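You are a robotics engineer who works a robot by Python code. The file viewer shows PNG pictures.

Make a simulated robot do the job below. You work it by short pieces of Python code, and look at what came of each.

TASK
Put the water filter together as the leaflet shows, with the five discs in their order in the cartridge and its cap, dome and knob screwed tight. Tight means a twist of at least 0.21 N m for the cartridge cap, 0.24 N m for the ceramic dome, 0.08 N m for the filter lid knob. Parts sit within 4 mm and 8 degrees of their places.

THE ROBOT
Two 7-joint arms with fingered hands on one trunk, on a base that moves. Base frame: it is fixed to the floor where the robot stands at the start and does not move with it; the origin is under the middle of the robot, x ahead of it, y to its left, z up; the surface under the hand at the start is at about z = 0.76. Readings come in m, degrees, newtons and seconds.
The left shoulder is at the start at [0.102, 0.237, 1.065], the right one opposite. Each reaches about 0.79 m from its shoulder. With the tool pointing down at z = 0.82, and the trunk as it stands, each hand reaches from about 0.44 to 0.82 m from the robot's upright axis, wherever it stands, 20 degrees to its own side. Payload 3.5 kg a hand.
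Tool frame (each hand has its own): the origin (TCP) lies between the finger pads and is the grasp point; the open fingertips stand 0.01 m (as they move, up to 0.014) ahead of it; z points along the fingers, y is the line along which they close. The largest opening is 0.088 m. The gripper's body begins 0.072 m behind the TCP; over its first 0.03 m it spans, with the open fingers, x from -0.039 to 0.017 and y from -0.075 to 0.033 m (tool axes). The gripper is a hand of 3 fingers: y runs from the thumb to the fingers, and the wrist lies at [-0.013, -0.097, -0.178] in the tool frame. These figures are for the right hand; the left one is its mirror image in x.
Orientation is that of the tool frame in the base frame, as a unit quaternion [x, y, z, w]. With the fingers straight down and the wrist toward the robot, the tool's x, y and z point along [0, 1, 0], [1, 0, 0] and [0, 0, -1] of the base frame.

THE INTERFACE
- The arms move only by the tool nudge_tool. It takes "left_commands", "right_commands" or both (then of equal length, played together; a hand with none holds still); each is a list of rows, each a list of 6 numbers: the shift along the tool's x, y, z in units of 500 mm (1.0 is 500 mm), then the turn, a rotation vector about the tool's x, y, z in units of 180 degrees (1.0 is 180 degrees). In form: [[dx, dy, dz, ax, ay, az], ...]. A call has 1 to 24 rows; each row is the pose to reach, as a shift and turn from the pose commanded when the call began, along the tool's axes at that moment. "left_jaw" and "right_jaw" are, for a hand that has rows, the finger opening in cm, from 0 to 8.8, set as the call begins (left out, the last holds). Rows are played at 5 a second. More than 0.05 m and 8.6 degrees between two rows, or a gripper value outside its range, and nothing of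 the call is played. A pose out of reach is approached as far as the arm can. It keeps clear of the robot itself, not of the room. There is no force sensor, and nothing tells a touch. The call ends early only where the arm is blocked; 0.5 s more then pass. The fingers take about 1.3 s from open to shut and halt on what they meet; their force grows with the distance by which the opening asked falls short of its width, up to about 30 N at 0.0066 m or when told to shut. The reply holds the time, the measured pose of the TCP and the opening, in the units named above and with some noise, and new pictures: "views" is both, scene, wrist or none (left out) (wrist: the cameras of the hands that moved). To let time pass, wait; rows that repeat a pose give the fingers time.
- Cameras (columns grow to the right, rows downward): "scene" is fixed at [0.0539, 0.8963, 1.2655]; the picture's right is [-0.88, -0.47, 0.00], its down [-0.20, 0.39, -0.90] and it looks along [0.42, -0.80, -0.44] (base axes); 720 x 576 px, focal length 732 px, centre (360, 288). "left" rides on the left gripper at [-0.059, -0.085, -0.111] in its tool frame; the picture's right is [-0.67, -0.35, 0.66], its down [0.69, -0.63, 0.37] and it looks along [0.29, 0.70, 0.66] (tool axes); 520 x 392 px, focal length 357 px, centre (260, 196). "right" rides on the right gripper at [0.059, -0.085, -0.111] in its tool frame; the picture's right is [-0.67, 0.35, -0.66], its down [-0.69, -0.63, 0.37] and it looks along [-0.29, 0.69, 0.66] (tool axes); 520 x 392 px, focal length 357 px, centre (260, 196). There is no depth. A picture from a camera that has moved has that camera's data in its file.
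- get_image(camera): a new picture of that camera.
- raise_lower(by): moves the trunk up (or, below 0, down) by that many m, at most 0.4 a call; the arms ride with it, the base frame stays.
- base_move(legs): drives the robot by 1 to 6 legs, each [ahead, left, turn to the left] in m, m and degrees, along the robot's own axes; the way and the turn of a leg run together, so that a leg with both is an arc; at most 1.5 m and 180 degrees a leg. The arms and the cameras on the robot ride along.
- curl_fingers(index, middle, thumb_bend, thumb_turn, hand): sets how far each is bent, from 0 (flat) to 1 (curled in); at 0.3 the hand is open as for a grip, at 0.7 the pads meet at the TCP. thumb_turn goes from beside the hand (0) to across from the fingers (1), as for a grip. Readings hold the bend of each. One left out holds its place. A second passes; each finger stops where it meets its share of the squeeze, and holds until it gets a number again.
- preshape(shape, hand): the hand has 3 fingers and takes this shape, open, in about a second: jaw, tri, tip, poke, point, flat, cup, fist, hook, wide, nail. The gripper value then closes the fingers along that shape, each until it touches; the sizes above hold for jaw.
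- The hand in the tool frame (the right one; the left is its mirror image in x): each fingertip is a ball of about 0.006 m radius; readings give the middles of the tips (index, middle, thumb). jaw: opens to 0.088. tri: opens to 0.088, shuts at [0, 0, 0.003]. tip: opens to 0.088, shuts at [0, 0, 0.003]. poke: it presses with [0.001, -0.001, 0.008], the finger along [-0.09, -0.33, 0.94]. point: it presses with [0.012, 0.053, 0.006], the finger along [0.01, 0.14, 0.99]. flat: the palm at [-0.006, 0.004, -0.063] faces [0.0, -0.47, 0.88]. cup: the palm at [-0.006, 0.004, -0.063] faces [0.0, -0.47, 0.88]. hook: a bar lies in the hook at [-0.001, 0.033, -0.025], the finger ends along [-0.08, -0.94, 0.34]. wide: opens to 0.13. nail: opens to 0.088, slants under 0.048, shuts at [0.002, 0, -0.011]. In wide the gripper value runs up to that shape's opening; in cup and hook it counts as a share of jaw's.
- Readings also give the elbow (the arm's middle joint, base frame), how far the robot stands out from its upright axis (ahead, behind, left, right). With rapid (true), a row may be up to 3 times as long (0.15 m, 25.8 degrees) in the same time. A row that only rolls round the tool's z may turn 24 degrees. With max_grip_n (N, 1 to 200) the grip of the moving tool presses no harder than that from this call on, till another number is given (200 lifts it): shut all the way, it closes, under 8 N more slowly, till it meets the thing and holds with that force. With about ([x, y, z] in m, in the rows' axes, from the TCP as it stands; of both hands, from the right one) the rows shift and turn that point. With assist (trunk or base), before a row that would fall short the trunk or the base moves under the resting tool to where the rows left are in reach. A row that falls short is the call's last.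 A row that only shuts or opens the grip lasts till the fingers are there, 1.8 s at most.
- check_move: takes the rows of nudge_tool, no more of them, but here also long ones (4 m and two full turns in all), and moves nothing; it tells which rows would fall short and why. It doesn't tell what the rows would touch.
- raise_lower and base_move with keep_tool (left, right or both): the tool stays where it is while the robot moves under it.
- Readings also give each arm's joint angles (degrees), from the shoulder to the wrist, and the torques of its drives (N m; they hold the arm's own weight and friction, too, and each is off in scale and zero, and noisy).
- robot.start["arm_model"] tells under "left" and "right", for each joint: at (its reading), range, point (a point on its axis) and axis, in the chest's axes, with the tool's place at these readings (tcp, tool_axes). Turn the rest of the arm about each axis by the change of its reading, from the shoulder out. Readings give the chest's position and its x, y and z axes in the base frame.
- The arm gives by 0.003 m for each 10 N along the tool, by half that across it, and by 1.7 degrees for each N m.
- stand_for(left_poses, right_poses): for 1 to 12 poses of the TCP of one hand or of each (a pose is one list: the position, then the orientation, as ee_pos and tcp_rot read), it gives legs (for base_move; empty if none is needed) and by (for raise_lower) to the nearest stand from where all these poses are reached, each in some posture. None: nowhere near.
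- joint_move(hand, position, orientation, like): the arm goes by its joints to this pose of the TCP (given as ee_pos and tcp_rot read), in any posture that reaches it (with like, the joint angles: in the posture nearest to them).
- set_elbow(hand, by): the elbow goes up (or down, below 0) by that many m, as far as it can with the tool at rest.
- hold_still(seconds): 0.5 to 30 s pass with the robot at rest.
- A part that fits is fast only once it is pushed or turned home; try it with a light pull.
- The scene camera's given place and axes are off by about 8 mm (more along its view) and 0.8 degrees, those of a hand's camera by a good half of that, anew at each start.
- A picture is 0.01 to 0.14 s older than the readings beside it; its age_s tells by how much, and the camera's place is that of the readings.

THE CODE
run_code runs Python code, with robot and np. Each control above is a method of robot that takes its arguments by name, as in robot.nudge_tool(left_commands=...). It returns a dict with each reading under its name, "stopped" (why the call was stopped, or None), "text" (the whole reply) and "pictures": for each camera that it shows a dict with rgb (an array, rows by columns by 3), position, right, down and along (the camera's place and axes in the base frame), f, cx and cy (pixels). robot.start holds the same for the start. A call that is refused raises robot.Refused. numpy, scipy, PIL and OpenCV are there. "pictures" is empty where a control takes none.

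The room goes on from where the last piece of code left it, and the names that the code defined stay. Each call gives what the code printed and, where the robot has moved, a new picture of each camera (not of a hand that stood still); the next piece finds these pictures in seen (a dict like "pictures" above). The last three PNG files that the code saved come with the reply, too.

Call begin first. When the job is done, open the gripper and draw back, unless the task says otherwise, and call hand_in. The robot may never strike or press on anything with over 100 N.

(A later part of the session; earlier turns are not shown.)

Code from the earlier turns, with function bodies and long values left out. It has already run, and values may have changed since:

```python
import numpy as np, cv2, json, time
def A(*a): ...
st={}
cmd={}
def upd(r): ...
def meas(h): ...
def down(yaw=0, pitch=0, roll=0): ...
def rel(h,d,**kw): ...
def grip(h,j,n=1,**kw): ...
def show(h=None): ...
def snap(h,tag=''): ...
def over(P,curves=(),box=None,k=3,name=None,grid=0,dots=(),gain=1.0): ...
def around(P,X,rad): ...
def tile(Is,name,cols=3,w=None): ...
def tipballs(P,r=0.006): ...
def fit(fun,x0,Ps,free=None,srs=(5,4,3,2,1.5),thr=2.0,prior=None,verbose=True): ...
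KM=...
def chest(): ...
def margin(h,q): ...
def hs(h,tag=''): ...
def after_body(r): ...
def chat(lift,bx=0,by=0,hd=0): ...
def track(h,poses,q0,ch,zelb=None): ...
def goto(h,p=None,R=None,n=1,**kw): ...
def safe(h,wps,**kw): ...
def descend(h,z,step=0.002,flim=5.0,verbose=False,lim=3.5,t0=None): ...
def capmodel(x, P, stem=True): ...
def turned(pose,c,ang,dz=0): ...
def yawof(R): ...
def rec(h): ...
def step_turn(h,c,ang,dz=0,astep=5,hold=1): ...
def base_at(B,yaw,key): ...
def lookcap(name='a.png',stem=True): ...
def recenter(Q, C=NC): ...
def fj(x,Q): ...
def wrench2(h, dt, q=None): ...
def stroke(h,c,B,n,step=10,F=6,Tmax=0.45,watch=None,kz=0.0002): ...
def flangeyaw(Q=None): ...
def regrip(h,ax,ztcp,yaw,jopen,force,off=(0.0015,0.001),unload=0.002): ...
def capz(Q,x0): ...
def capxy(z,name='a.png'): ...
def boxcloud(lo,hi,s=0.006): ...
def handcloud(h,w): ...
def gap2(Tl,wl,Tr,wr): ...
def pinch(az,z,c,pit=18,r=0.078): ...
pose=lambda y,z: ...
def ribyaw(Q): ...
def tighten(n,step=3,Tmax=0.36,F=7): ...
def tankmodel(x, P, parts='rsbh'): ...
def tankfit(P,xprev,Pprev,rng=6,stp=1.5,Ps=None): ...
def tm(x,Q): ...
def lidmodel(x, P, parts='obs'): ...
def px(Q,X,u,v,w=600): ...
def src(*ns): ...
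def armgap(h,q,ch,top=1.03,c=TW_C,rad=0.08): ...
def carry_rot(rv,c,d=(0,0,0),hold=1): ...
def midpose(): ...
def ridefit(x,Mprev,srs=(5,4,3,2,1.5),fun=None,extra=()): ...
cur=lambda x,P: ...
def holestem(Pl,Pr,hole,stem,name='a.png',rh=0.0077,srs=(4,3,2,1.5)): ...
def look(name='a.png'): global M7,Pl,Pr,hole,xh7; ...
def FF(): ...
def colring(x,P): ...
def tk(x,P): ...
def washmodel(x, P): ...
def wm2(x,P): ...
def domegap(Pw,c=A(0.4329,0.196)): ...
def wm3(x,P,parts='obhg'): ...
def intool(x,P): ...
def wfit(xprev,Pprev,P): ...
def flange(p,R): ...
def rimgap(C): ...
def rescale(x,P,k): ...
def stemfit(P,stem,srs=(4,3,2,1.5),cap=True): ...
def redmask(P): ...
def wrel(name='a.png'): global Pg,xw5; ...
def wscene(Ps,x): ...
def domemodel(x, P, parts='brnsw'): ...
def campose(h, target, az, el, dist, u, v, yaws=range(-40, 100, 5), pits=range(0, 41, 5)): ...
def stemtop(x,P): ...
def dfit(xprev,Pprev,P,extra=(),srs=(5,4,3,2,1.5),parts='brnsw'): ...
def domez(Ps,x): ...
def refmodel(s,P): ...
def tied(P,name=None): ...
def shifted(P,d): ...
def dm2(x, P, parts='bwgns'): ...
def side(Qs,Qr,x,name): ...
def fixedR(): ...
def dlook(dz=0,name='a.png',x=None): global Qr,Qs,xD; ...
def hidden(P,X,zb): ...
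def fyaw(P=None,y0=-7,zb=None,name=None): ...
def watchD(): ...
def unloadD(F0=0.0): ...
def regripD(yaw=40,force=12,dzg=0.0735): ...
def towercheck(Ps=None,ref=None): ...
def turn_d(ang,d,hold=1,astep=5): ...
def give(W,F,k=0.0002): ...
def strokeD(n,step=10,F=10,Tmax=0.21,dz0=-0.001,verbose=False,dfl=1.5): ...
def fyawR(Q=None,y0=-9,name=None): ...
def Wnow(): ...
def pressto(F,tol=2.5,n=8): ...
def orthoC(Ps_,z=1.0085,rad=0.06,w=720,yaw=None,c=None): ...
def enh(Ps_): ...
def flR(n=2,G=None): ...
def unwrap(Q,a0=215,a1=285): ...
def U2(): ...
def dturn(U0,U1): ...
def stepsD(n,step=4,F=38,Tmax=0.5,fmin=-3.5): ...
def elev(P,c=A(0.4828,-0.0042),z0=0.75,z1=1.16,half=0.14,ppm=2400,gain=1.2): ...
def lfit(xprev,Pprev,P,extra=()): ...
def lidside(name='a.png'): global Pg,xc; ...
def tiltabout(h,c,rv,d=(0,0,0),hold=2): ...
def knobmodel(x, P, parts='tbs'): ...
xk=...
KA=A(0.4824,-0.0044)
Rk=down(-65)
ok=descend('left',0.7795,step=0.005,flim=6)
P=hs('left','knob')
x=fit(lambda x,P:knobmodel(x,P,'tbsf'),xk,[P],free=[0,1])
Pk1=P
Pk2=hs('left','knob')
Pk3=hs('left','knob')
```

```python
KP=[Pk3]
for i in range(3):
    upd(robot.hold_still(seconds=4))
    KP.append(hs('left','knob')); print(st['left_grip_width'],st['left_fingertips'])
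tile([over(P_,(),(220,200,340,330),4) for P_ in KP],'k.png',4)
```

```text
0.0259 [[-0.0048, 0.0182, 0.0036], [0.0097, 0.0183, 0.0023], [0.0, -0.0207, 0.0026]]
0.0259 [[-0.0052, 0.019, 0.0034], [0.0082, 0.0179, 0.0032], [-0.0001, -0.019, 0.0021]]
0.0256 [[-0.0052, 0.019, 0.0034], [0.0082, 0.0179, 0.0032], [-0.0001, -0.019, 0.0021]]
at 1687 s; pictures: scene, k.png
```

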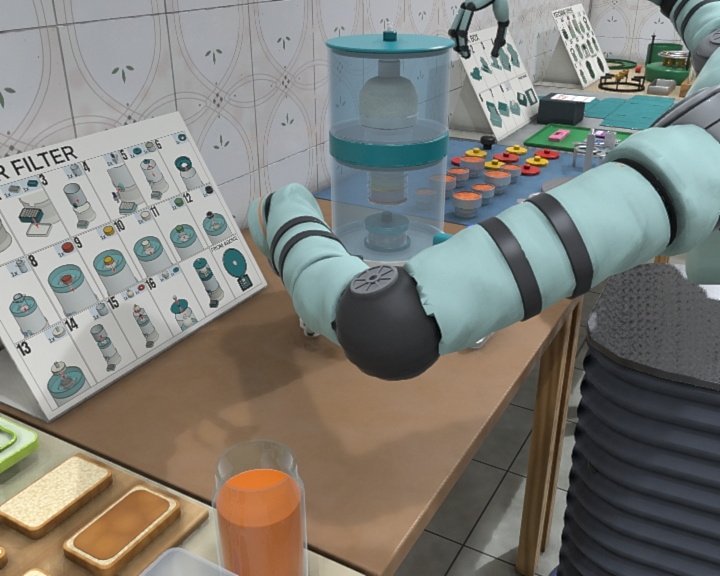

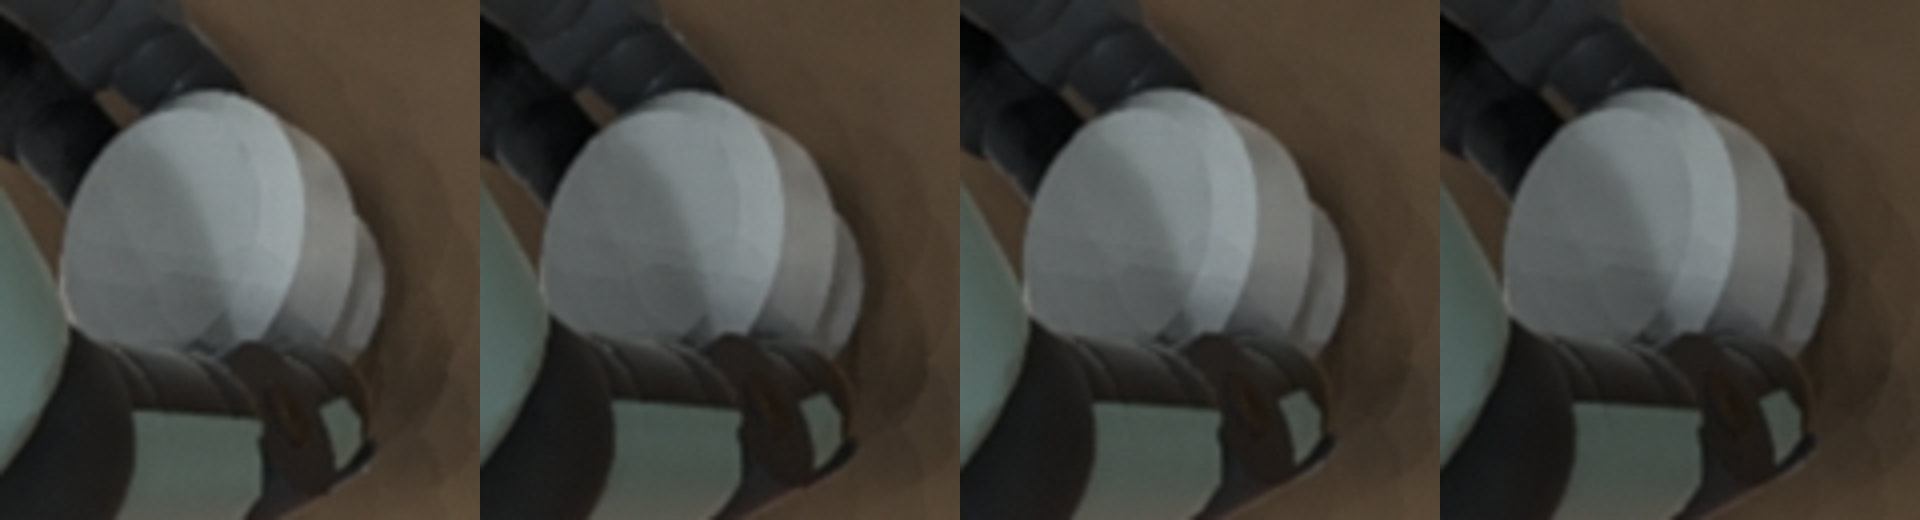

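```python
r=rel('left',(0,0,-0.0125),step=0.004,hold=1,quiet=True); print(meas('left')[0])
KP=[hs('left','knob')]
grip('left',0,2,max_grip_n=6,quiet=True); print(st['left_grip_width'],st['left_fingertips'])
for i in range(3):
    upd(robot.hold_still(seconds=4))
    KP.append(hs('left','knob')); print(st['left_grip_width'],st['left_fingertips'])
tile([over(P_,(),(220,200,340,330),4) for P_ in KP],'k.png',4)
```

```text
[0.5266 0.1355 0.7809]
0.0262 [[-0.0052, 0.019, 0.0034], [0.0097, 0.0196, 0.003], [-0.0001, -0.019, 0.0021]]
0.0266 [[-0.0052, 0.019, 0.0034], [0.0102, 0.0185, 0.0034], [-0.0001, -0.019, 0.0021]]
0.0266 [[-0.0052, 0.019, 0.0034], [0.0102, 0.0185, 0.0034], [-0.0001, -0.019, 0.0021]]
0.0256 [[-0.0052, 0.019, 0.0034], [0.0089, 0.018, 0.0031], [-0.0017, -0.0208, 0.0035]]
at 1701 s; pictures: scene, left, k.png
```

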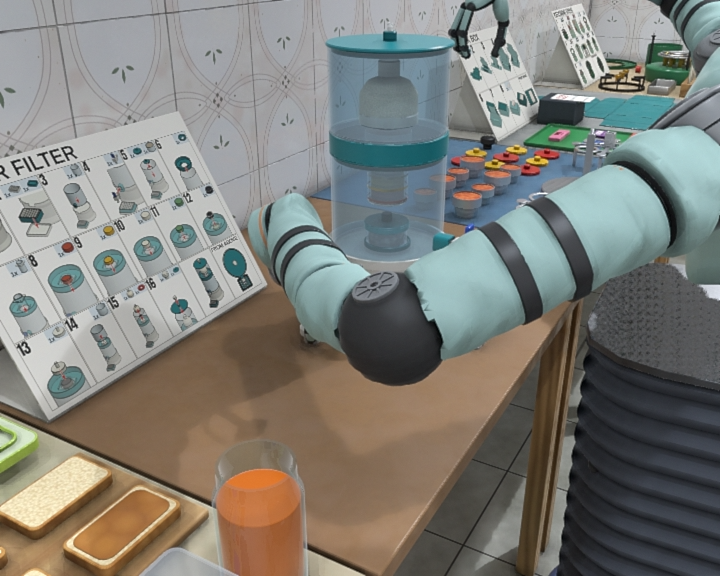

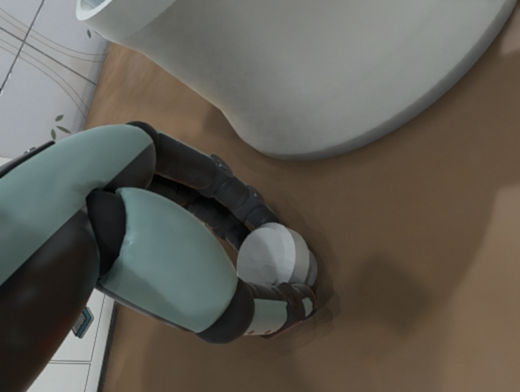

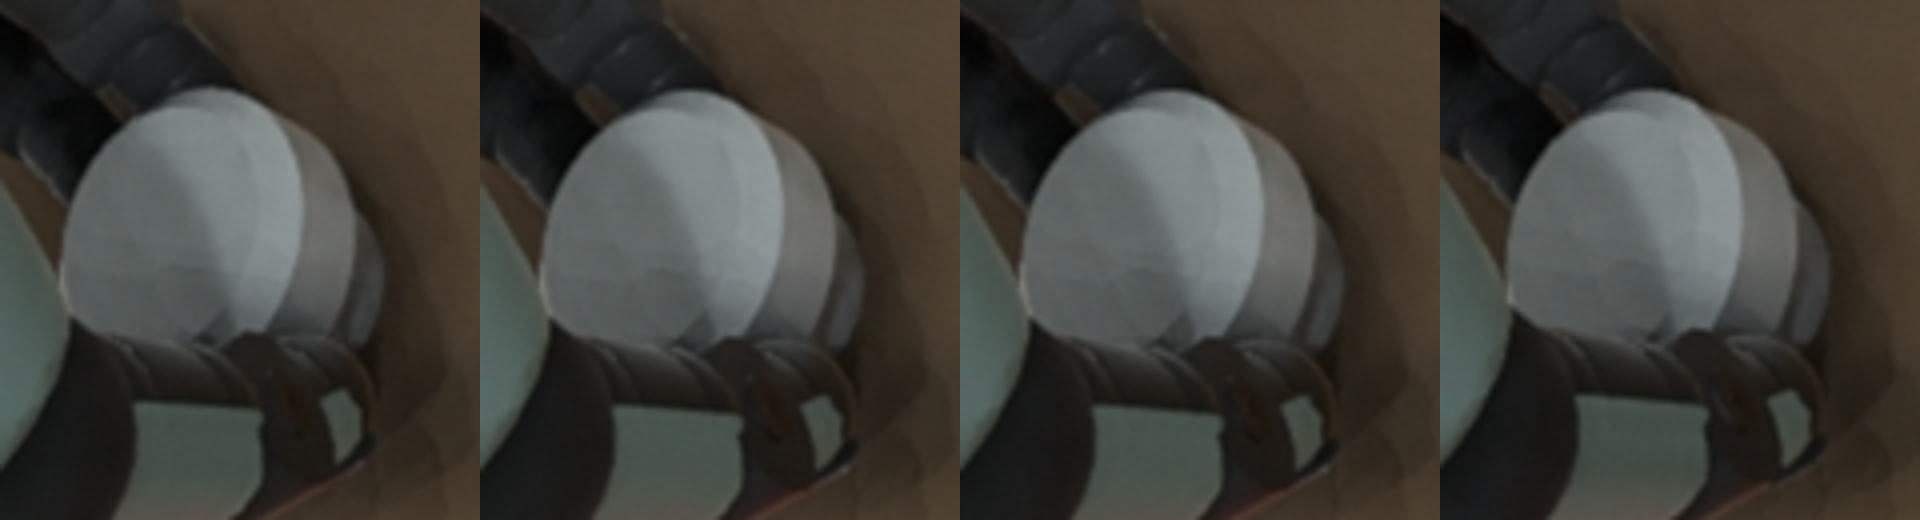

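```python
r=rel('left',(0,0,-0.002),hold=1,quiet=True); print(meas('left')[0])
grip('left',3.9,2,quiet=True); print(st['left_grip_width'],st['left_fingertips'])
P=hs('left','knob'); x=fit(lambda x,P:knobmodel(x,P,'tbsf'),xk,[P],free=[0,1]); print(intool(x,P))
KP=[P]
r=rel('left',(0,0,-0.001),hold=1,quiet=True); print(meas('left')[0])
grip('left',0,4,max_grip_n=4,quiet=True); print(st['left_grip_width'],st['left_fingertips'])
for i in range(3):
    upd(robot.hold_still(seconds=3))
    KP.append(hs('left','knob')); print(st['left_grip_width'],st['left_fingertips'])
P=KP[-1]; x=fit(lambda x,P:knobmodel(x,P,'tbsf'),xk,[P],free=[0,1]); print(intool(x,P))
tile([over(P_,(),(220,200,340,330),4) for P_ in KP],'k.png',4)
```

```text
[0.5263 0.1363 0.779 ]
0.0392 [[-0.0052, 0.0246, 0.0027], [0.0087, 0.0263, 0.0026], [0.0007, -0.0279, 0.0036]]
   n 38 med 0.26 [0.5287 0.1368 0.759  0.     0.     0.     0.0162 0.0129 0.022  0.011 ]
(array([0.0026, 0.0009, 0.0203]), array([-0.0039, -0.0009, -1.    ]))
[0.5269 0.1366 0.7785]
0.0269 [[-0.0051, 0.0212, 0.0029], [0.0101, 0.0198, 0.0044], [0.0008, -0.0192, 0.0029]]
0.0268 [[-0.0051, 0.0212, 0.0029], [0.0096, 0.0187, 0.0031], [0.0008, -0.0192, 0.0029]]
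0.0273 [[-0.0044, 0.0194, 0.0029], [0.0096, 0.0187, 0.0031], [0.0008, -0.0192, 0.0029]]
0.0273 [[-0.0044, 0.0194, 0.0029], [0.0096, 0.0187, 0.0031], [0.0008, -0.0192, 0.0029]]
   n 26 med 0.10 [0.5302 0.1369 0.759  0.     0.     0.     0.0162 0.0129 0.022  0.011 ]
(array([0.0032, 0.0012, 0.0195]), array([-0.0039, -0.0009, -1.    ]))
at 1714 s; pictures: scene, k.png
```

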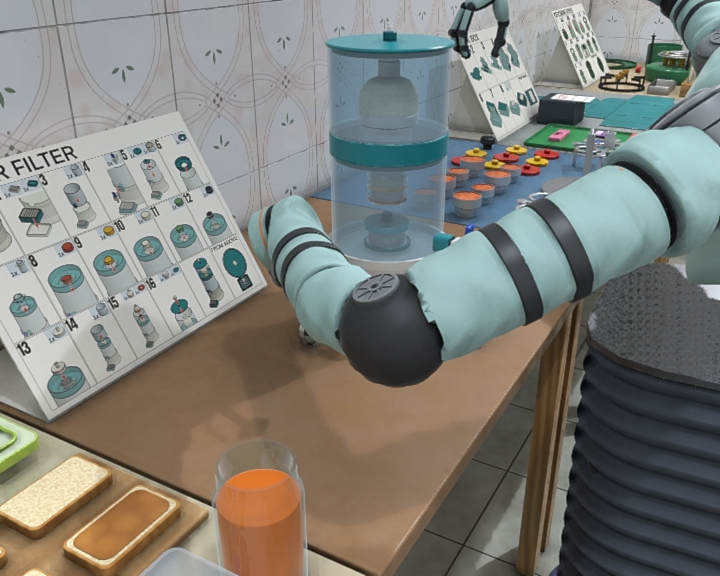

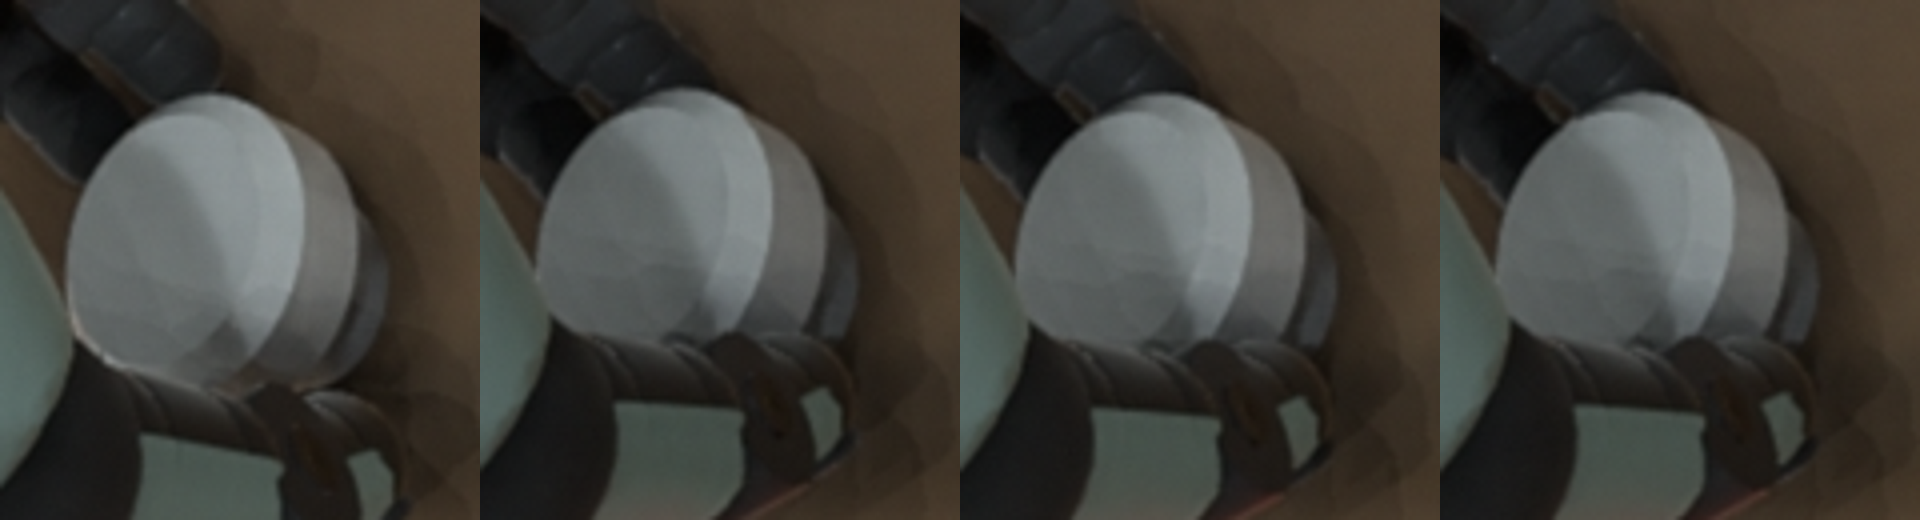

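```python
KP=[KP[-1]]
r=rel('left',(0,0,0.008),step=0.004,hold=1,quiet=True); print(meas('left')[0])
for i in range(7):
    upd(robot.hold_still(seconds=2))
    KP.append(hs('left','knob')); print(st['left_grip_width'],st['left_fingertips'])
tile([over(P_,(),(220,200,340,330),4) for P_ in KP],'k.png',4)
```

```text
[0.5273 0.1355 0.7866]
0.0273 [[-0.0044, 0.0194, 0.0029], [0.0096, 0.0187, 0.0031], [0.0008, -0.0192, 0.0029]]
0.027 [[-0.0044, 0.0194, 0.0029], [0.0096, 0.0187, 0.0031], [0.0014, -0.0205, 0.0018]]
0.0272 [[-0.0044, 0.0194, 0.0029], [0.0096, 0.0187, 0.0031], [-0.0001, -0.0202, 0.0014]]
0.0272 [[-0.0044, 0.0194, 0.0029], [0.0096, 0.0187, 0.0031], [-0.0001, -0.0202, 0.0014]]
0.0272 [[-0.0044, 0.0194, 0.0029], [0.0096, 0.0187, 0.0031], [-0.0001, -0.0202, 0.0014]]
0.0272 [[-0.0044, 0.0194, 0.0029], [0.0096, 0.0187, 0.0031], [-0.0001, -0.0202, 0.0014]]
0.0272 [[-0.0044, 0.0194, 0.0029], [0.0096, 0.0187, 0.0031], [-0.0001, -0.0202, 0.0014]]
at 1729 s; pictures: scene, left, k.png
```

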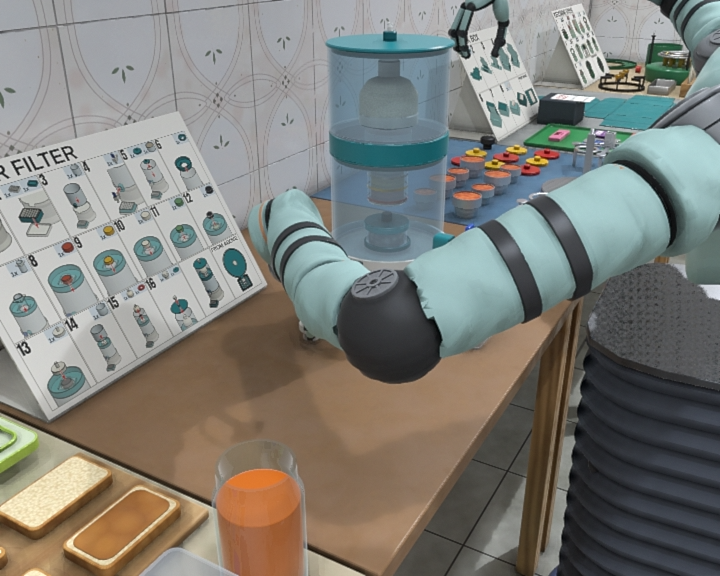

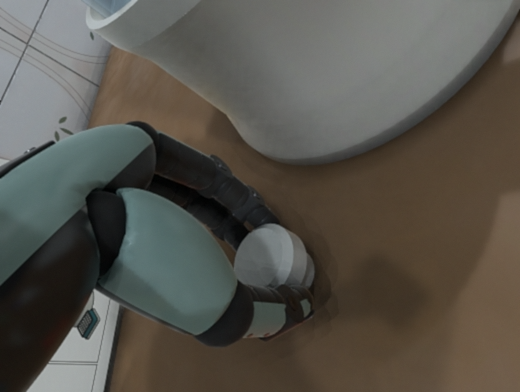

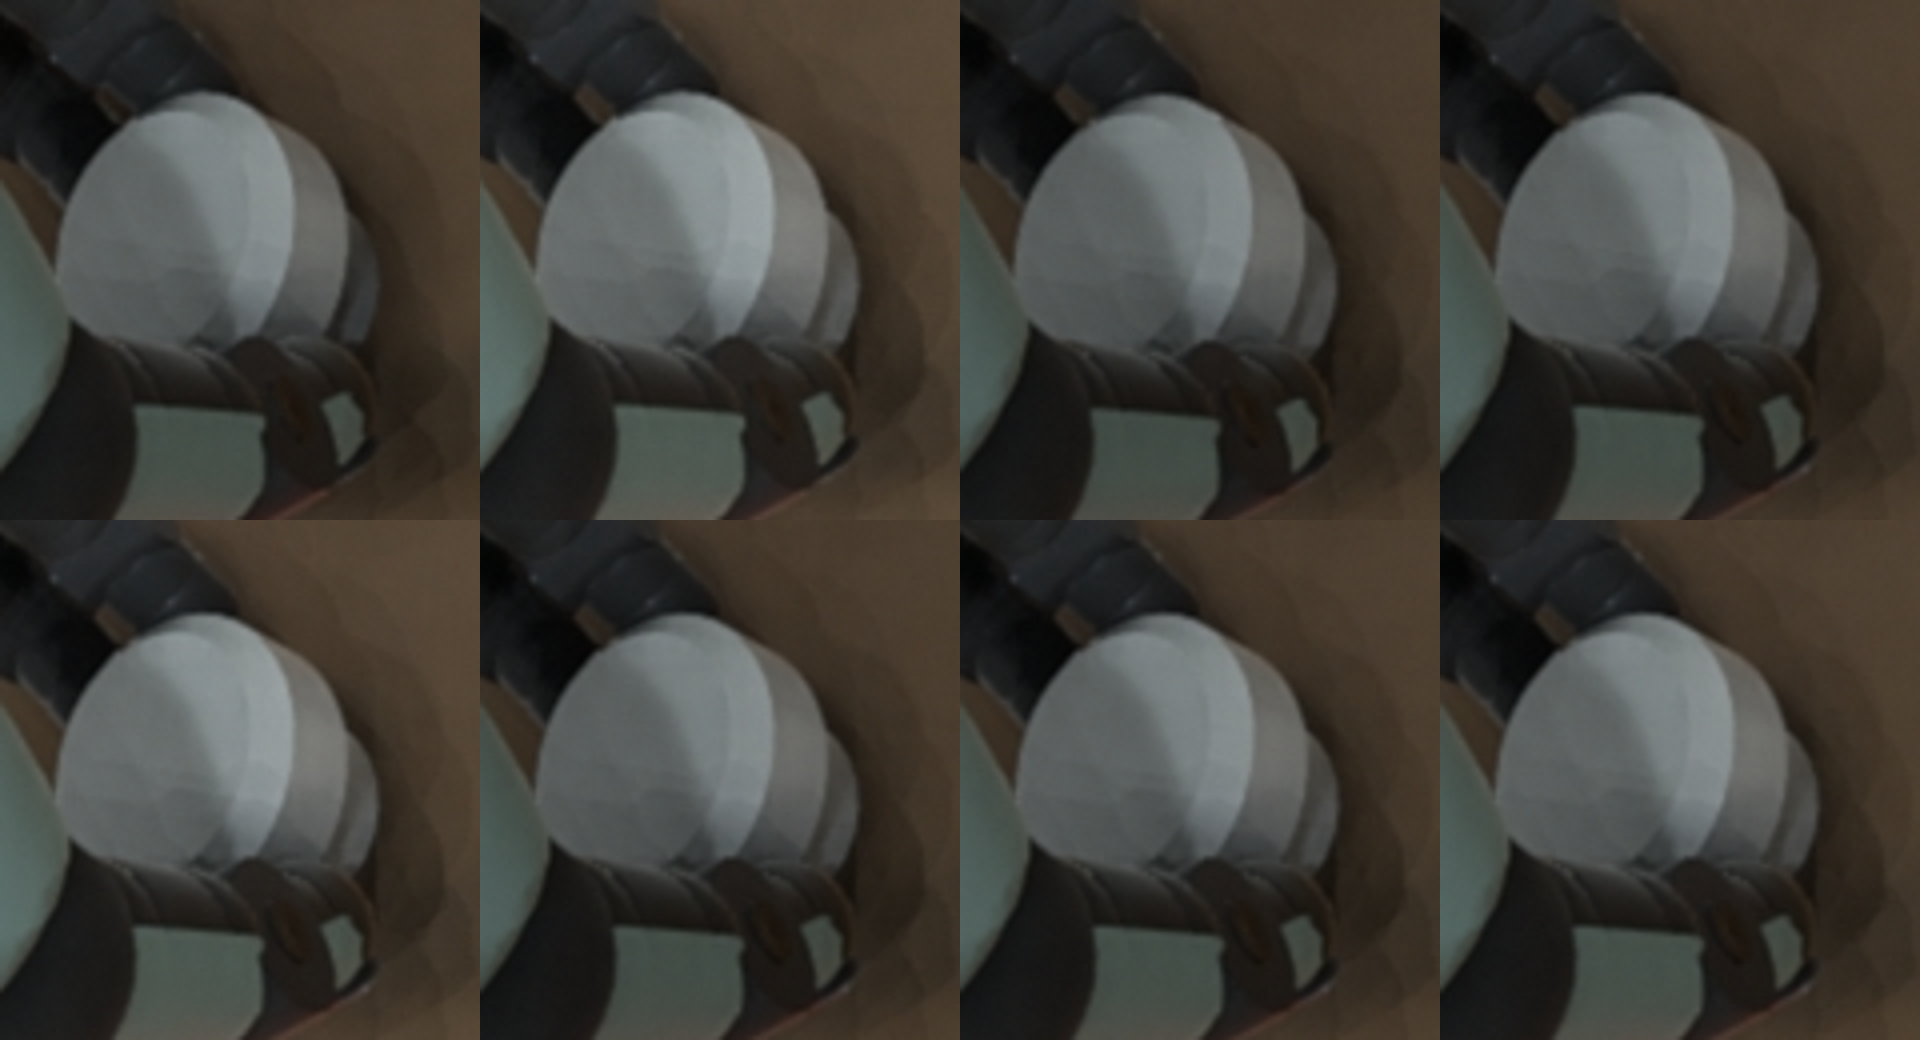

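```python
Pkh=KP[-1]
print({k:v for k,v in st.items() if 'chest' in k or 'base' in k or 'trunk' in k or 'lift' in k})
q0=A(st['left_joint angles'])
for lift in (0.12,0.15,0.18):
    ch=chat(lift,-0.0187,-0.0123,-0.5)
    poses=[(A(0.52,0.18,0.86+lift-0.03),down(-65)),(A(0.52,0.18,1.10),down(-65)),(A(0.51,0.17,1.21),down(-65)),(A(0.4824,-0.0044,1.21),down(-65))]+[(A(0.4824,-0.0044,1.18),down(y)) for y in (-30,0,40,0,-30,-65,-90,-110)]
    Q=track('left',poses,q0,ch)
    print('lift',lift)
    if Q is None: print(' none'); continue
    for (p,R),q in zip(poses,Q): print('  ',p,round(yawof(R)),q.round(0),'m %.0f'%margin('left',q).min(),'gap %.3f'%armgap('left',q,ch,top=1.145,c=A(0.4824,-0.0044),rad=0.085))
```

```text
{'trunk travel left (down, up)': [-0.178, 0.276], 'chest position': [0.0179, -0.015, 1.0978], 'chest axes': [[0.9788, -0.0049, -0.2048], [0.0051, 1.0, 0.0003], [0.2048, -0.0014, 0.9788]]}
lift 0.12
Traceback (most recent call last):
  File "code292", line 11, in <module>
    for (p,R),q in zip(poses,Q): print('  ',p,round(yawof(R)),q.round(0),'m %.0f'%margin('left',q).min(),'gap %.3f'%armgap('left',q,ch,top=1.145,c=A(0.4824,-0.0044),rad=0.085))
                                                                                                         ~~~~~~~~~~^~~~~~~~~~~~~~~~~~~~~~~~~~~~~~~~~~~~~~~~~~~~~~~~~~~~~~~~~~~~
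TypeError: not all arguments converted during string formatting
at 1729 s; pictures: none, as the robot has not moved
```

```python
for lift in (0.12,0.15,0.18):
    ch=chat(lift,-0.0187,-0.0123,-0.5)
    poses=[(A(0.52,0.18,0.86+lift-0.03),down(-65)),(A(0.52,0.18,1.10),down(-65)),(A(0.51,0.17,1.21),down(-65)),(A(0.4824,-0.0044,1.21),down(-65))]+[(A(0.4824,-0.0044,1.18),down(y)) for y in (-30,0,40,0,-30,-65,-90,-110)]
    Q=track('left',poses,q0,ch)
    print('lift',lift,ch[0])
    if Q is None: print(' none'); continue
    for (p,R),q in zip(poses,Q): print('  ',p,round(yawof(R)),q.round(0),'m %.0f'%margin('left',q).min(),'gap',armgap('left',q,ch,top=1.145,c=A(0.4824,-0.0044),rad=0.085))
print(KM['left']['rg'])
```

```text
lift 0.12 [-0.0149 -0.0123  1.1947]
   [0.52 0.18 0.95] -65 [ 48.  47. -28.  89. 106. -88.  -6.] m 55 gap (np.float64(0.1526280942468404), array([0.2428, 0.4042, 1.0641]), array([0.4905, 0.2731, 1.1278]))
   [0.52 0.18 1.1 ] -65 [  63.   52.  -24.   89.  122. -106.   10.] m 42 gap (np.float64(0.19398966992280745), array([0.2763, 0.4042, 1.1381]), array([0.4905, 0.2731, 1.2778]))
   [0.51 0.17 1.21] -65 [  79.   55.  -26.   84.  134. -116.   21.] m 30 gap (np.float64(0.25110462183298055), array([0.2943, 0.3919, 1.2107]), array([0.4805, 0.2632, 1.3878]))
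   [ 0.4824 -0.0044  1.21  ] -65 [  91.   39.  -40.   87.  121. -103.   35.] m 43 gap (np.float64(0.1648613443832401), array([0.3355, 0.301 , 1.2338]), array([0.4529, 0.0887, 1.3878]))
   [ 0.4824 -0.0044  1.18  ] -30 [ 99.  46. -59. 100. 106. -95.  76.] m 44 gap (np.float64(0.1629284817732784), array([0.3231, 0.3186, 1.2778]), array([0.4048, 0.055 , 1.3578]))
   [ 0.4824 -0.0044  1.18  ] 0 [ 113.   44.  -75.   99.  110. -105.  114.] m 45 gap (np.float64(0.17009118460018507), array([0.3143, 0.2857, 1.3345]), array([0.3855, 0.0082, 1.3578]))
   [ 0.4824 -0.0044  1.18  ] 40 [ 136.   31. -105.   85.  135. -106.  146.] m 26 gap (np.float64(0.1731701138444961), array([0.2727, 0.1941, 1.4153]), array([ 0.4   , -0.057 ,  1.3578]))
   [ 0.4824 -0.0044  1.18  ] 0 [ 113.   44.  -76.   99.  110. -104.  114.] m 45 gap (np.float64(0.17048549910393482), array([0.3132, 0.2856, 1.3372]), array([0.3855, 0.0082, 1.3578]))
   [ 0.4824 -0.0044  1.18  ] -30 [ 99.  46. -60. 100. 106. -95.  76.] m 44 gap (np.float64(0.16349871559959972), array([0.3224, 0.3192, 1.2802]), array([0.4048, 0.055 , 1.3578]))
   [ 0.4824 -0.0044  1.18  ] -65 [ 87.  40. -42.  91. 118. -99.  33.] m 46 gap (np.float64(0.14640433289323435), array([0.3339, 0.3095, 1.2176]), array([0.4529, 0.0887, 1.3578]))
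   [ 0.4824 -0.0044  1.18  ] -90 [  85.   31.  -31.   78.  131. -115.   12.] m 33 gap (np.float64(0.12522714628522136), array([0.3424, 0.2729, 1.1941]), array([0.4951, 0.0926, 1.3577]))
   [ 0.4824 -0.0044  1.18  ] -110 [  88.   26.  -31.   66.  145. -128.   -2.] m 19 gap (np.float64(0.11490733865944108), array([0.3463, 0.2456, 1.2057]), array([0.5274, 0.0825, 1.3577]))
lift 0.15 [-0.0224 -0.0123  1.2258]
   [0.52 0.18 0.98] -65 [ 47.  46. -28.  86. 106. -88.  -8.] m 58 gap (np.float64(0.15305511632370175), array([0.2396, 0.3993, 1.0967]), array([0.4905, 0.2731, 1.1578]))
   [0.52 0.18 1.1 ] -65 [  59.   50.  -25.   88.  118. -102.    6.] m 46 gap (np.float64(0.19409825761669125), array([0.2652, 0.4023, 1.1544]), array([0.4905, 0.2733, 1.2777]))
   [0.51 0.17 1.21] -65 [  73.   53.  -26.   85.  130. -113.   18.] m 34 gap (np.float64(0.2534349717908012), array([0.2856, 0.3925, 1.2208]), array([0.4804, 0.2632, 1.3878]))
   [ 0.4824 -0.0044  1.21  ] -65 [ 86.  39. -42.  89. 117. -99.  32.] m 47 gap (np.float64(0.17231470526167456), array([0.3269, 0.3066, 1.249 ]), array([0.4529, 0.0887, 1.3878]))
   [ 0.4824 -0.0044  1.18  ] -30 [ 94.  45. -61. 101. 101. -92.  75.] m 43 gap (np.float64(0.1662854712240754), array([0.318 , 0.3211, 1.2925]), array([0.4048, 0.055 , 1.3578]))
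   [ 0.4824 -0.0044  1.18  ] 0 [ 108.   42.  -77.  100.  105. -101.  114.] m 44 gap (np.float64(0.1723774041171393), array([0.3127, 0.2861, 1.3509]), array([0.3855, 0.0082, 1.3578]))
   [ 0.4824 -0.0044  1.18  ] 40 [ 133.   29. -108.   86.  131. -101.  146.] m 26 gap (np.float64(0.17321190470225636), array([0.273 , 0.1886, 1.4363]), array([ 0.4   , -0.057 ,  1.3578]))
   [ 0.4824 -0.0044  1.18  ] 0 [ 108.   42.  -76.  100.  105. -102.  114.] m 44 gap (np.float64(0.17217571010663918), array([0.3133, 0.2863, 1.349 ]), array([0.3855, 0.0083, 1.3578]))
   [ 0.4824 -0.0044  1.18  ] -30 [ 95.  45. -61. 101. 101. -91.  75.] m 43 gap (np.float64(0.16663981628751873), array([0.3176, 0.3213, 1.2941]), array([0.4048, 0.055 , 1.3578]))
   [ 0.4824 -0.0044  1.18  ] -65 [ 83.  39. -44.  91. 114. -95.  30.] m 50 gap (np.float64(0.1526219334379728), array([0.3247, 0.3138, 1.2334]), array([0.4529, 0.0887, 1.3578]))
   [ 0.4824 -0.0044  1.18  ] -90 [  81.   30.  -34.   79.  128. -111.    7.] m 36 gap (np.float64(0.13349926312369134), array([0.3324, 0.2776, 1.2099]), array([0.495 , 0.0925, 1.3578]))
   [ 0.4824 -0.0044  1.18  ] -110 [  83.   25.  -31.   66.  141. -127.   -6.] m 23 gap (np.float64(0.12069433782759831), array([0.3374, 0.2453, 1.2166]), array([0.5274, 0.0824, 1.3578]))
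lift 0.18 [-0.0299 -0.0122  1.257 ]
   [0.52 0.18 1.01] -65 [ 47.  45. -29.  84. 106. -88.  -9.] m 58 gap (np.float64(0.1573335220914421), array([0.2365, 0.3942, 1.1295]), array([0.4905, 0.2731, 1.1878]))
   [0.52 0.18 1.1 ] -65 [ 55.  48. -25.  86. 114. -99.   2.] m 50 gap (np.float64(0.19402502844873892), array([0.255 , 0.3966, 1.1687]), array([0.4905, 0.2732, 1.2778]))
   [0.51 0.17 1.21] -65 [  68.   51.  -25.   85.  126. -110.   14.] m 38 gap (np.float64(0.2556489898456721), array([0.2761, 0.3915, 1.2316]), array([0.4804, 0.2632, 1.3878]))
   [ 0.4824 -0.0044  1.21  ] -65 [ 82.  38. -44.  89. 114. -94.  28.] m 50 gap (np.float64(0.17926150005004332), array([0.3178, 0.3108, 1.2651]), array([0.4529, 0.0888, 1.3878]))
   [ 0.4824 -0.0044  1.18  ] -30 [ 90.  44. -63. 101.  96. -88.  74.] m 43 gap (np.float64(0.16901864484426857), array([0.3122, 0.3223, 1.3071]), array([0.4048, 0.055 , 1.3578]))
   [ 0.4824 -0.0044  1.18  ] 0 [103.  41. -78. 100. 100. -99. 114.] m 44 gap (np.float64(0.17316916512876476), array([0.3118, 0.286 , 1.362 ]), array([0.3855, 0.0082, 1.3578]))
   [ 0.4824 -0.0044  1.18  ] 40 [ 129.   26. -110.   86.  128.  -96.  146.] m 26 gap (np.float64(0.17317022077438884), array([0.2733, 0.1816, 1.4556]), array([ 0.4   , -0.057 ,  1.3578]))
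   [ 0.4824 -0.0044  1.18  ] 0 [104.  41. -78. 100. 100. -98. 114.] m 44 gap (np.float64(0.17318667384253678), array([0.3111, 0.2858, 1.3645]), array([0.3855, 0.0083, 1.3578]))
   [ 0.4824 -0.0044  1.18  ] -30 [ 90.  44. -63. 101.  96. -88.  74.] m 43 gap (np.float64(0.16928961165558976), array([0.3119, 0.3225, 1.3089]), array([0.4048, 0.055 , 1.3578]))
   [ 0.4824 -0.0044  1.18  ] -65 [ 79.  39. -46.  91. 111. -90.  27.] m 53 gap (np.float64(0.15805670391918905), array([0.315 , 0.3172, 1.251 ]), array([0.4529, 0.0888, 1.3578]))
   [ 0.4824 -0.0044  1.18  ] -90 [  76.   29.  -35.   78.  125. -108.    3.] m 39 gap (np.float64(0.14001712157793678), array([0.322 , 0.2795, 1.2248]), array([0.495 , 0.0925, 1.3578]))
   [ 0.4824 -0.0044  1.18  ] -110 [  79.   24.  -32.   65.  137. -123.  -11.] m 27 gap (np.float64(0.12867120175572438), array([0.3277, 0.2463, 1.2321]), array([0.5274, 0.0824, 1.3578]))
[[ -66.  170.]
 [ -23.  147.]
 [-147.  147.]
 [   2.  144.]
 [-164.  164.]
 [-164.  164.]
 [-172.  172.]]
at 1729 s; pictures: none, as the robot has not moved
```

```python
r=safe('left',[(cmd['left'][0]+A(0,0,0.02),Rk),(A(0.52,0.18,0.85),Rk)],step=0.015)
print(r['stopped'],st['left_grip_width'])
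after_body(robot.raise_lower(by=0.13))
show(); print(st['chest position'],st['trunk travel left (down, up)'])
P=hs('left','knob')
tile([over(P_,(),(220,200,340,330),4) for P_ in (Pkh,P)],'k.png',2)
```

```text
None 0.0272
left p [0.52   0.18   0.9784] err mm [0. 0. 0.] aerr [0. 0. 0.] w 0.0272 q [54.1, 54.3, -45.4, 85.5, 111.5, -72.8, -13.4] elb [0.2422, 0.4194, 1.1504]
right p [ 0.449  -0.2707  1.2275] err mm [0. 0. 0.] aerr [0. 0. 0.] w 0.0361 q [75.2, 83.0, -42.0, 106.6, 128.0, -87.1, 30.6] elb [0.169, -0.5112, 1.3021]
[-0.0258, -0.0152, 1.2322] [-0.308, 0.146]
at 1733 s; pictures: scene, right, left, k.png
```

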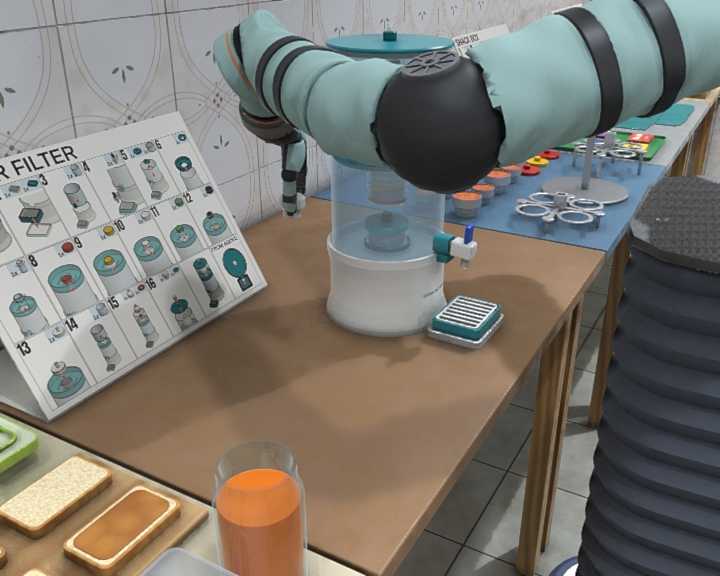

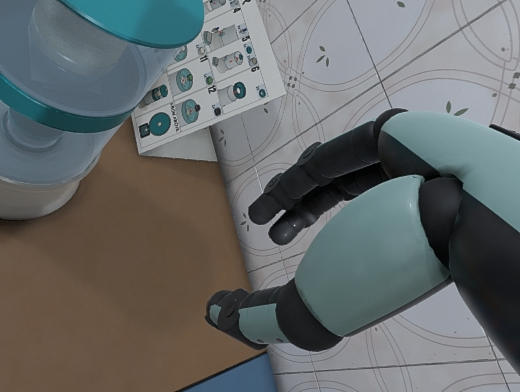

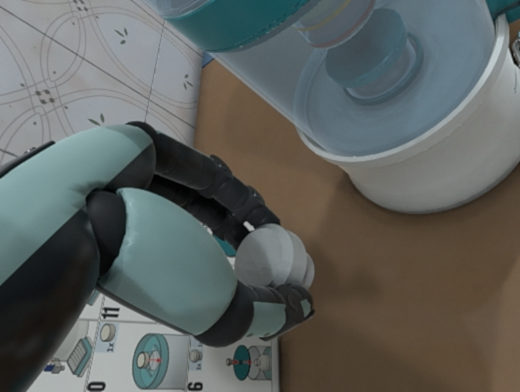

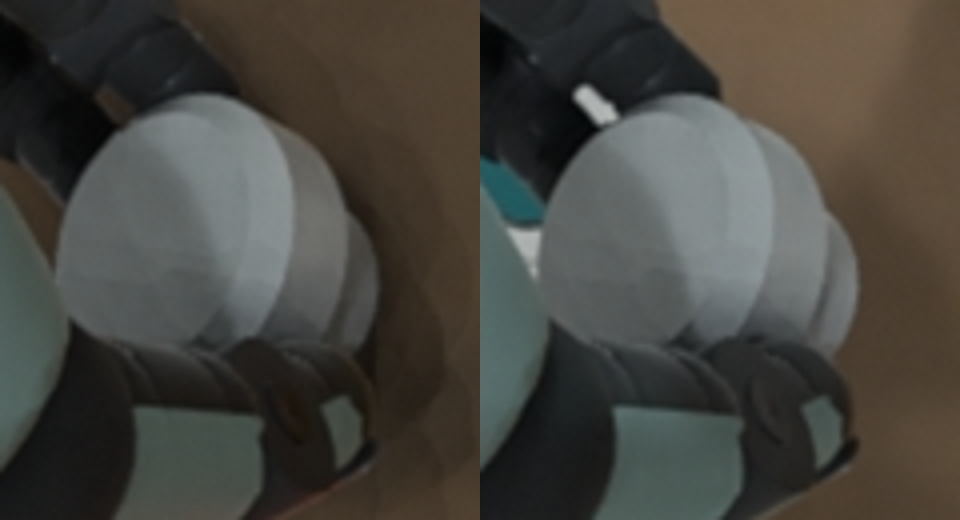

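```python
Sref4=snap('scene')
r=safe('left',[(A(0.52,0.18,1.10),Rk),(A(0.51,0.17,1.215),Rk)],step=0.02)
print(r['stopped'],st['left_grip_width'])
Sref5=snap('scene')
kin=A(0.0025,0.001,0)
def tcpfor(c,yaw,z): return A(c[0],c[1],z)-down(yaw).apply(kin)
r=safe('left',[(tcpfor(KA,-65,1.212),Rk)],step=0.02,hold=1) if False else safe('left',[(tcpfor(KA,-65,1.212),Rk)],step=0.02)
print(r['stopped'],st['left_grip_width']); show()
S=snap('scene'); P=hs('left','knob')
tile([over(S,(),(340,0,440,70),8),over(P,(),(200,170,400,350),4)],'k.png',2)
```

```text
None 0.0264
None 0.0269
left p [ 0.4794 -0.0047  1.2153] err mm [-0.3116 -0.1498  3.3   ] aerr [-0.09 -0.14  0.07] w 0.0269 q [91.5, 44.5, -53.1, 89.5, 120.8, -87.1, 26.6] elb [0.3129, 0.3235, 1.2913]
right p [ 0.4487 -0.2711  1.2298] err mm [-0.3 -0.4  2.3] aerr [ 0.1  -0.05  0.  ] w 0.0361 q [75.4, 83.1, -41.9, 106.7, 128.1, -87.2, 30.7] elb [0.1703, -0.5136, 1.3013]
at 1739 s; pictures: scene, left, k.png
```

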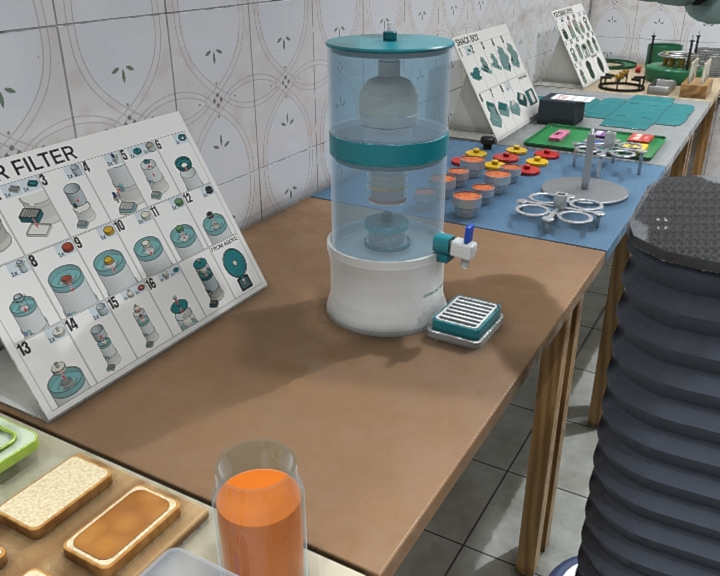

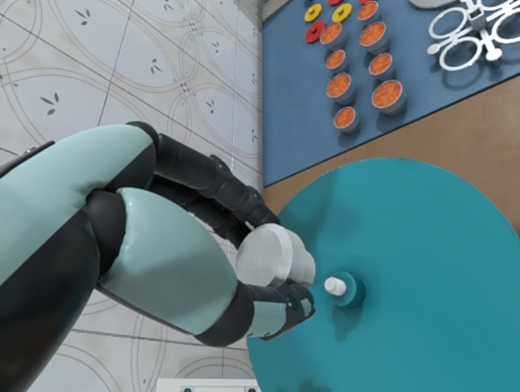

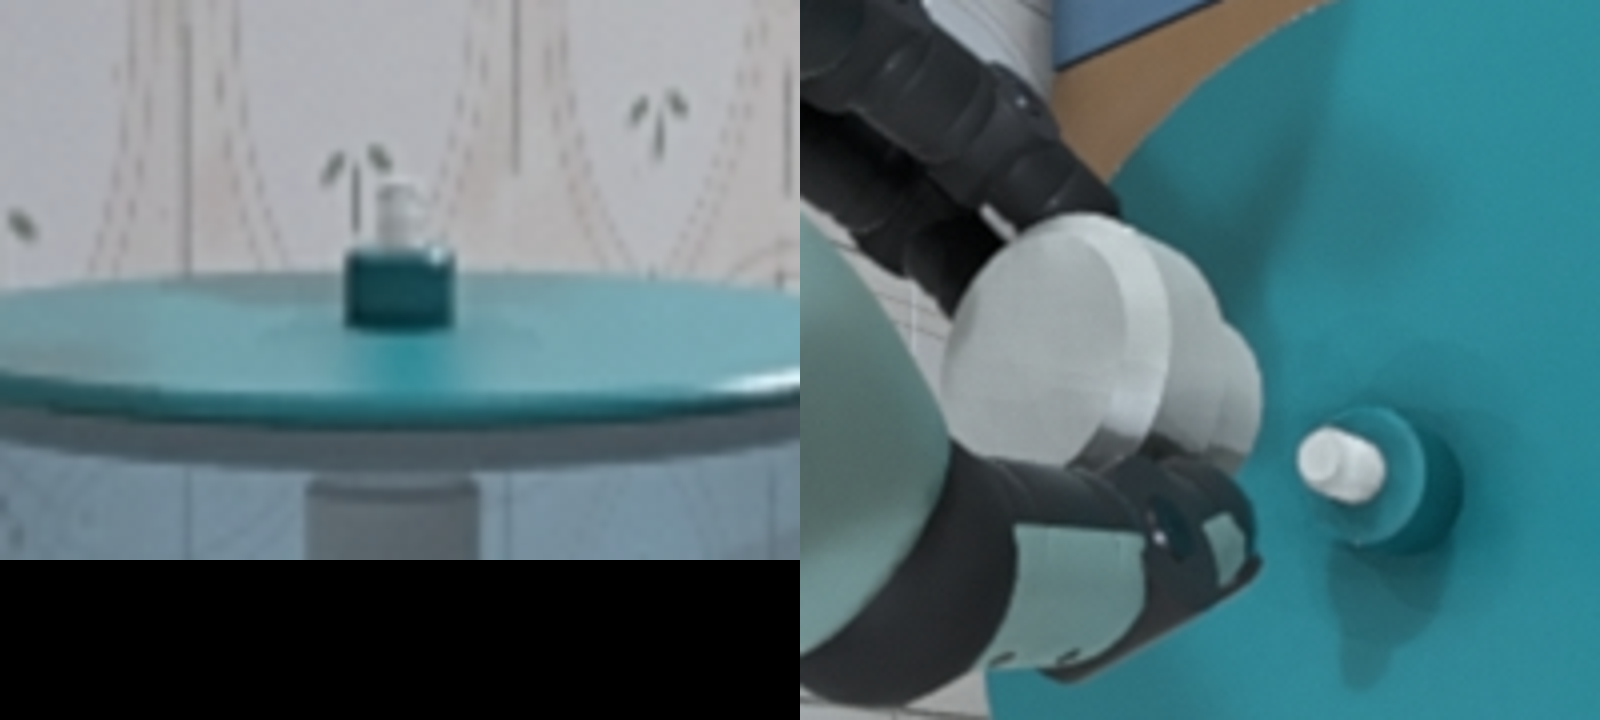

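```python
tgt=A(KA[0],KA[1],1.163)
ch=chest()
cands={}
for az in (-150,-140,-125,-110):
  for dist in (0.22,0.26):
    for (u,v) in ((165,110),(130,200)):
        T=campose('right',tgt,az,10,dist,u,v)
        p,R=T
        Q=track('right',[T],A(st['right_joint angles']),ch)
        cl=p+R.apply(handcloud('right',0.02))
        m=cl[:,2]<1.17
        gt=np.hypot(cl[m,0]-KA[0],cl[m,1]-KA[1]).min()-0.085 if m.any() else 9
        gl=min(gap2((tcpfor(KA,y,1.175),down(y)),0.045,T,0.02) for y in (40,20,0,-40,-80,-110))
        print(az,dist,u,v,'tower gap %.3f'%gt,'left gap %.3f'%gl,None if Q is None else (Q[0].round(0),margin('right',Q[0]).min().round(0)))
        cands[(az,dist,u)]=T
```

```text
yaw,pitch,u,v [ 25.  35. 153. 103.] tcp [ 0.441 -0.11   1.159]
-150 0.22 165 110 tower gap -0.004 left gap 0.011 (array([  37.,   26.,  -16.,  137.,   53., -101.,   57.]), np.float64(7.0))
yaw,pitch,u,v [ 35.  40. 178. 173.] tcp [ 0.44  -0.083  1.171]
-150 0.22 130 200 tower gap -0.015 left gap 0.003 (array([ 37.,  27., -16., 135.,  54., -87.,  47.]), np.float64(9.0))
yaw,pitch,u,v [ 25.  35. 153. 103.] tcp [ 0.406 -0.13   1.166]
-150 0.26 165 110 tower gap 0.034 left gap 0.030 None
yaw,pitch,u,v [ 35.  40. 178. 173.] tcp [ 0.406 -0.102  1.178]
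-150 0.26 130 200 tower gap 0.037 left gap 0.017 None
yaw,pitch,u,v [ 35.  35. 153. 103.] tcp [ 0.459 -0.116  1.159]
-140 0.22 165 110 tower gap -0.004 left gap 0.013 (array([ 37.,  33., -13., 130.,  63., -85.,  44.]), np.float64(14.0))
yaw,pitch,u,v [ 45.  40. 178. 173.] tcp [ 0.455 -0.089  1.171]
-140 0.22 130 200 tower gap -0.015 left gap 0.004 (array([ 38.,  35., -14., 128.,  67., -72.,  33.]), np.float64(16.0))
yaw,pitch,u,v [ 35.  35. 153. 103.] tcp [ 0.429 -0.141  1.166]
-140 0.26 165 110 tower gap 0.034 left gap 0.028 (array([ 33.,  35.,  -6., 137.,  69., -90.,  45.]), np.float64(7.0))
yaw,pitch,u,v [ 45.  40. 178. 173.] tcp [ 0.424 -0.114  1.178]
-140 0.26 130 200 tower gap 0.037 left gap 0.015 (array([ 33.,  35.,  -7., 134.,  73., -78.,  34.]), np.float64(10.0))
yaw,pitch,u,v [ 50.  35. 153. 103.] tcp [ 0.489 -0.118  1.159]
-125 0.22 165 110 tower gap -0.004 left gap 0.012 (array([ 42.,  45., -17., 116.,  83., -64.,  19.]), np.float64(28.0))
yaw,pitch,u,v [ 60.  40. 178. 173.] tcp [ 0.477 -0.093  1.171]
-125 0.22 130 200 tower gap -0.015 left gap 0.003 (array([ 44.,  45., -19., 113.,  94., -56.,   5.]), np.float64(31.0))
yaw,pitch,u,v [ 50.  35. 153. 103.] tcp [ 0.466 -0.15   1.166]
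-125 0.26 165 110 tower gap 0.034 left gap 0.028 (array([ 37.,  46.,  -9., 120.,  89., -68.,  18.]), np.float64(24.0))
yaw,pitch,u,v [ 60.  40. 178. 173.] tcp [ 0.455 -0.125  1.178]
-125 0.26 130 200 tower gap 0.037 left gap 0.016 (array([ 38.,  46., -11., 118.,  99., -61.,   5.]), np.float64(26.0))
yaw,pitch,u,v [ 65.  35. 153. 103.] tcp [ 0.518 -0.112  1.159]
-110 0.22 165 110 tower gap -0.004 left gap 0.024 (array([ 49.,  41., -17.,  97., 108., -68.,  -8.]), np.float64(47.0))
yaw,pitch,u,v [ 75.  40. 178. 173.] tcp [ 0.501 -0.091  1.171]
-110 0.22 130 200 tower gap -0.015 left gap 0.007 (array([ 48.,  31.,  -9.,  94., 117., -80., -14.]), np.float64(47.0))
yaw,pitch,u,v [ 65.  35. 153. 103.] tcp [ 0.505 -0.149  1.166]
-110 0.26 165 110 tower gap 0.034 left gap 0.038 (array([ 45.,  39.,  -7., 100., 112., -78.,  -6.]), np.float64(44.0))
yaw,pitch,u,v [ 75.  40. 178. 173.] tcp [ 0.487 -0.128  1.178]
-110 0.26 130 200 tower gap 0.037 left gap 0.017 (array([ 45.,  31.,  -1.,  97., 120., -89., -10.]), np.float64(44.0))
at 1739 s; pictures: none, as the robot has not moved
```

```python
T=campose('right',tgt,-128,10,0.29,165,110); p,R=T
Q=track('right',[T],A(st['right_joint angles']),ch)
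cl=p+R.apply(handcloud('right',0.036)); m=cl[:,2]<1.17
print('tower gap',np.hypot(cl[m,0]-KA[0],cl[m,1]-KA[1]).min()-0.085,'left gap',min(gap2((tcpfor(KA,y,1.175),down(y)),0.045,T,0.036) for y in (40,20,0,-40,-80,-110)),Q[0].round(0),margin('right',Q[0]).min())
Tview=T
r=safe('right',[(p+A(0.0,-0.06,0.03),R),(p,R)],step=0.02,astep=6)
print(r['stopped']); show()
Rv=snap('right')
over(Rv,(),around(Rv,A(KA[0],KA[1],1.18),0.05),6,'k.png');
```

```text
yaw,pitch,u,v [ 50.  35. 168. 118.] tcp [ 0.437 -0.165  1.171]
tower gap 0.08585652287757893 left gap 0.04493562331102723 [ 33.  49.  -4. 126.  92. -70.  20.] 17.93285583815765
None
left p [ 0.4796 -0.0043  1.2153] err mm [-0.1116  0.2502  3.3   ] aerr [-0.09 -0.14  0.07] w 0.0265 q [91.5, 44.5, -53.2, 89.5, 120.8, -87.2, 26.6] elb [0.3129, 0.3235, 1.2913]
right p [ 0.4379 -0.1651  1.1732] err mm [0.4524 0.166  2.0139] aerr [-0.06  0.11  0.07] w 0.0361 q [45.5, 79.9, -31.4, 127.5, 88.0, -32.0, 21.0] elb [0.1483, -0.5296, 1.2228]
at 1741 s; pictures: scene, right, k.png
```

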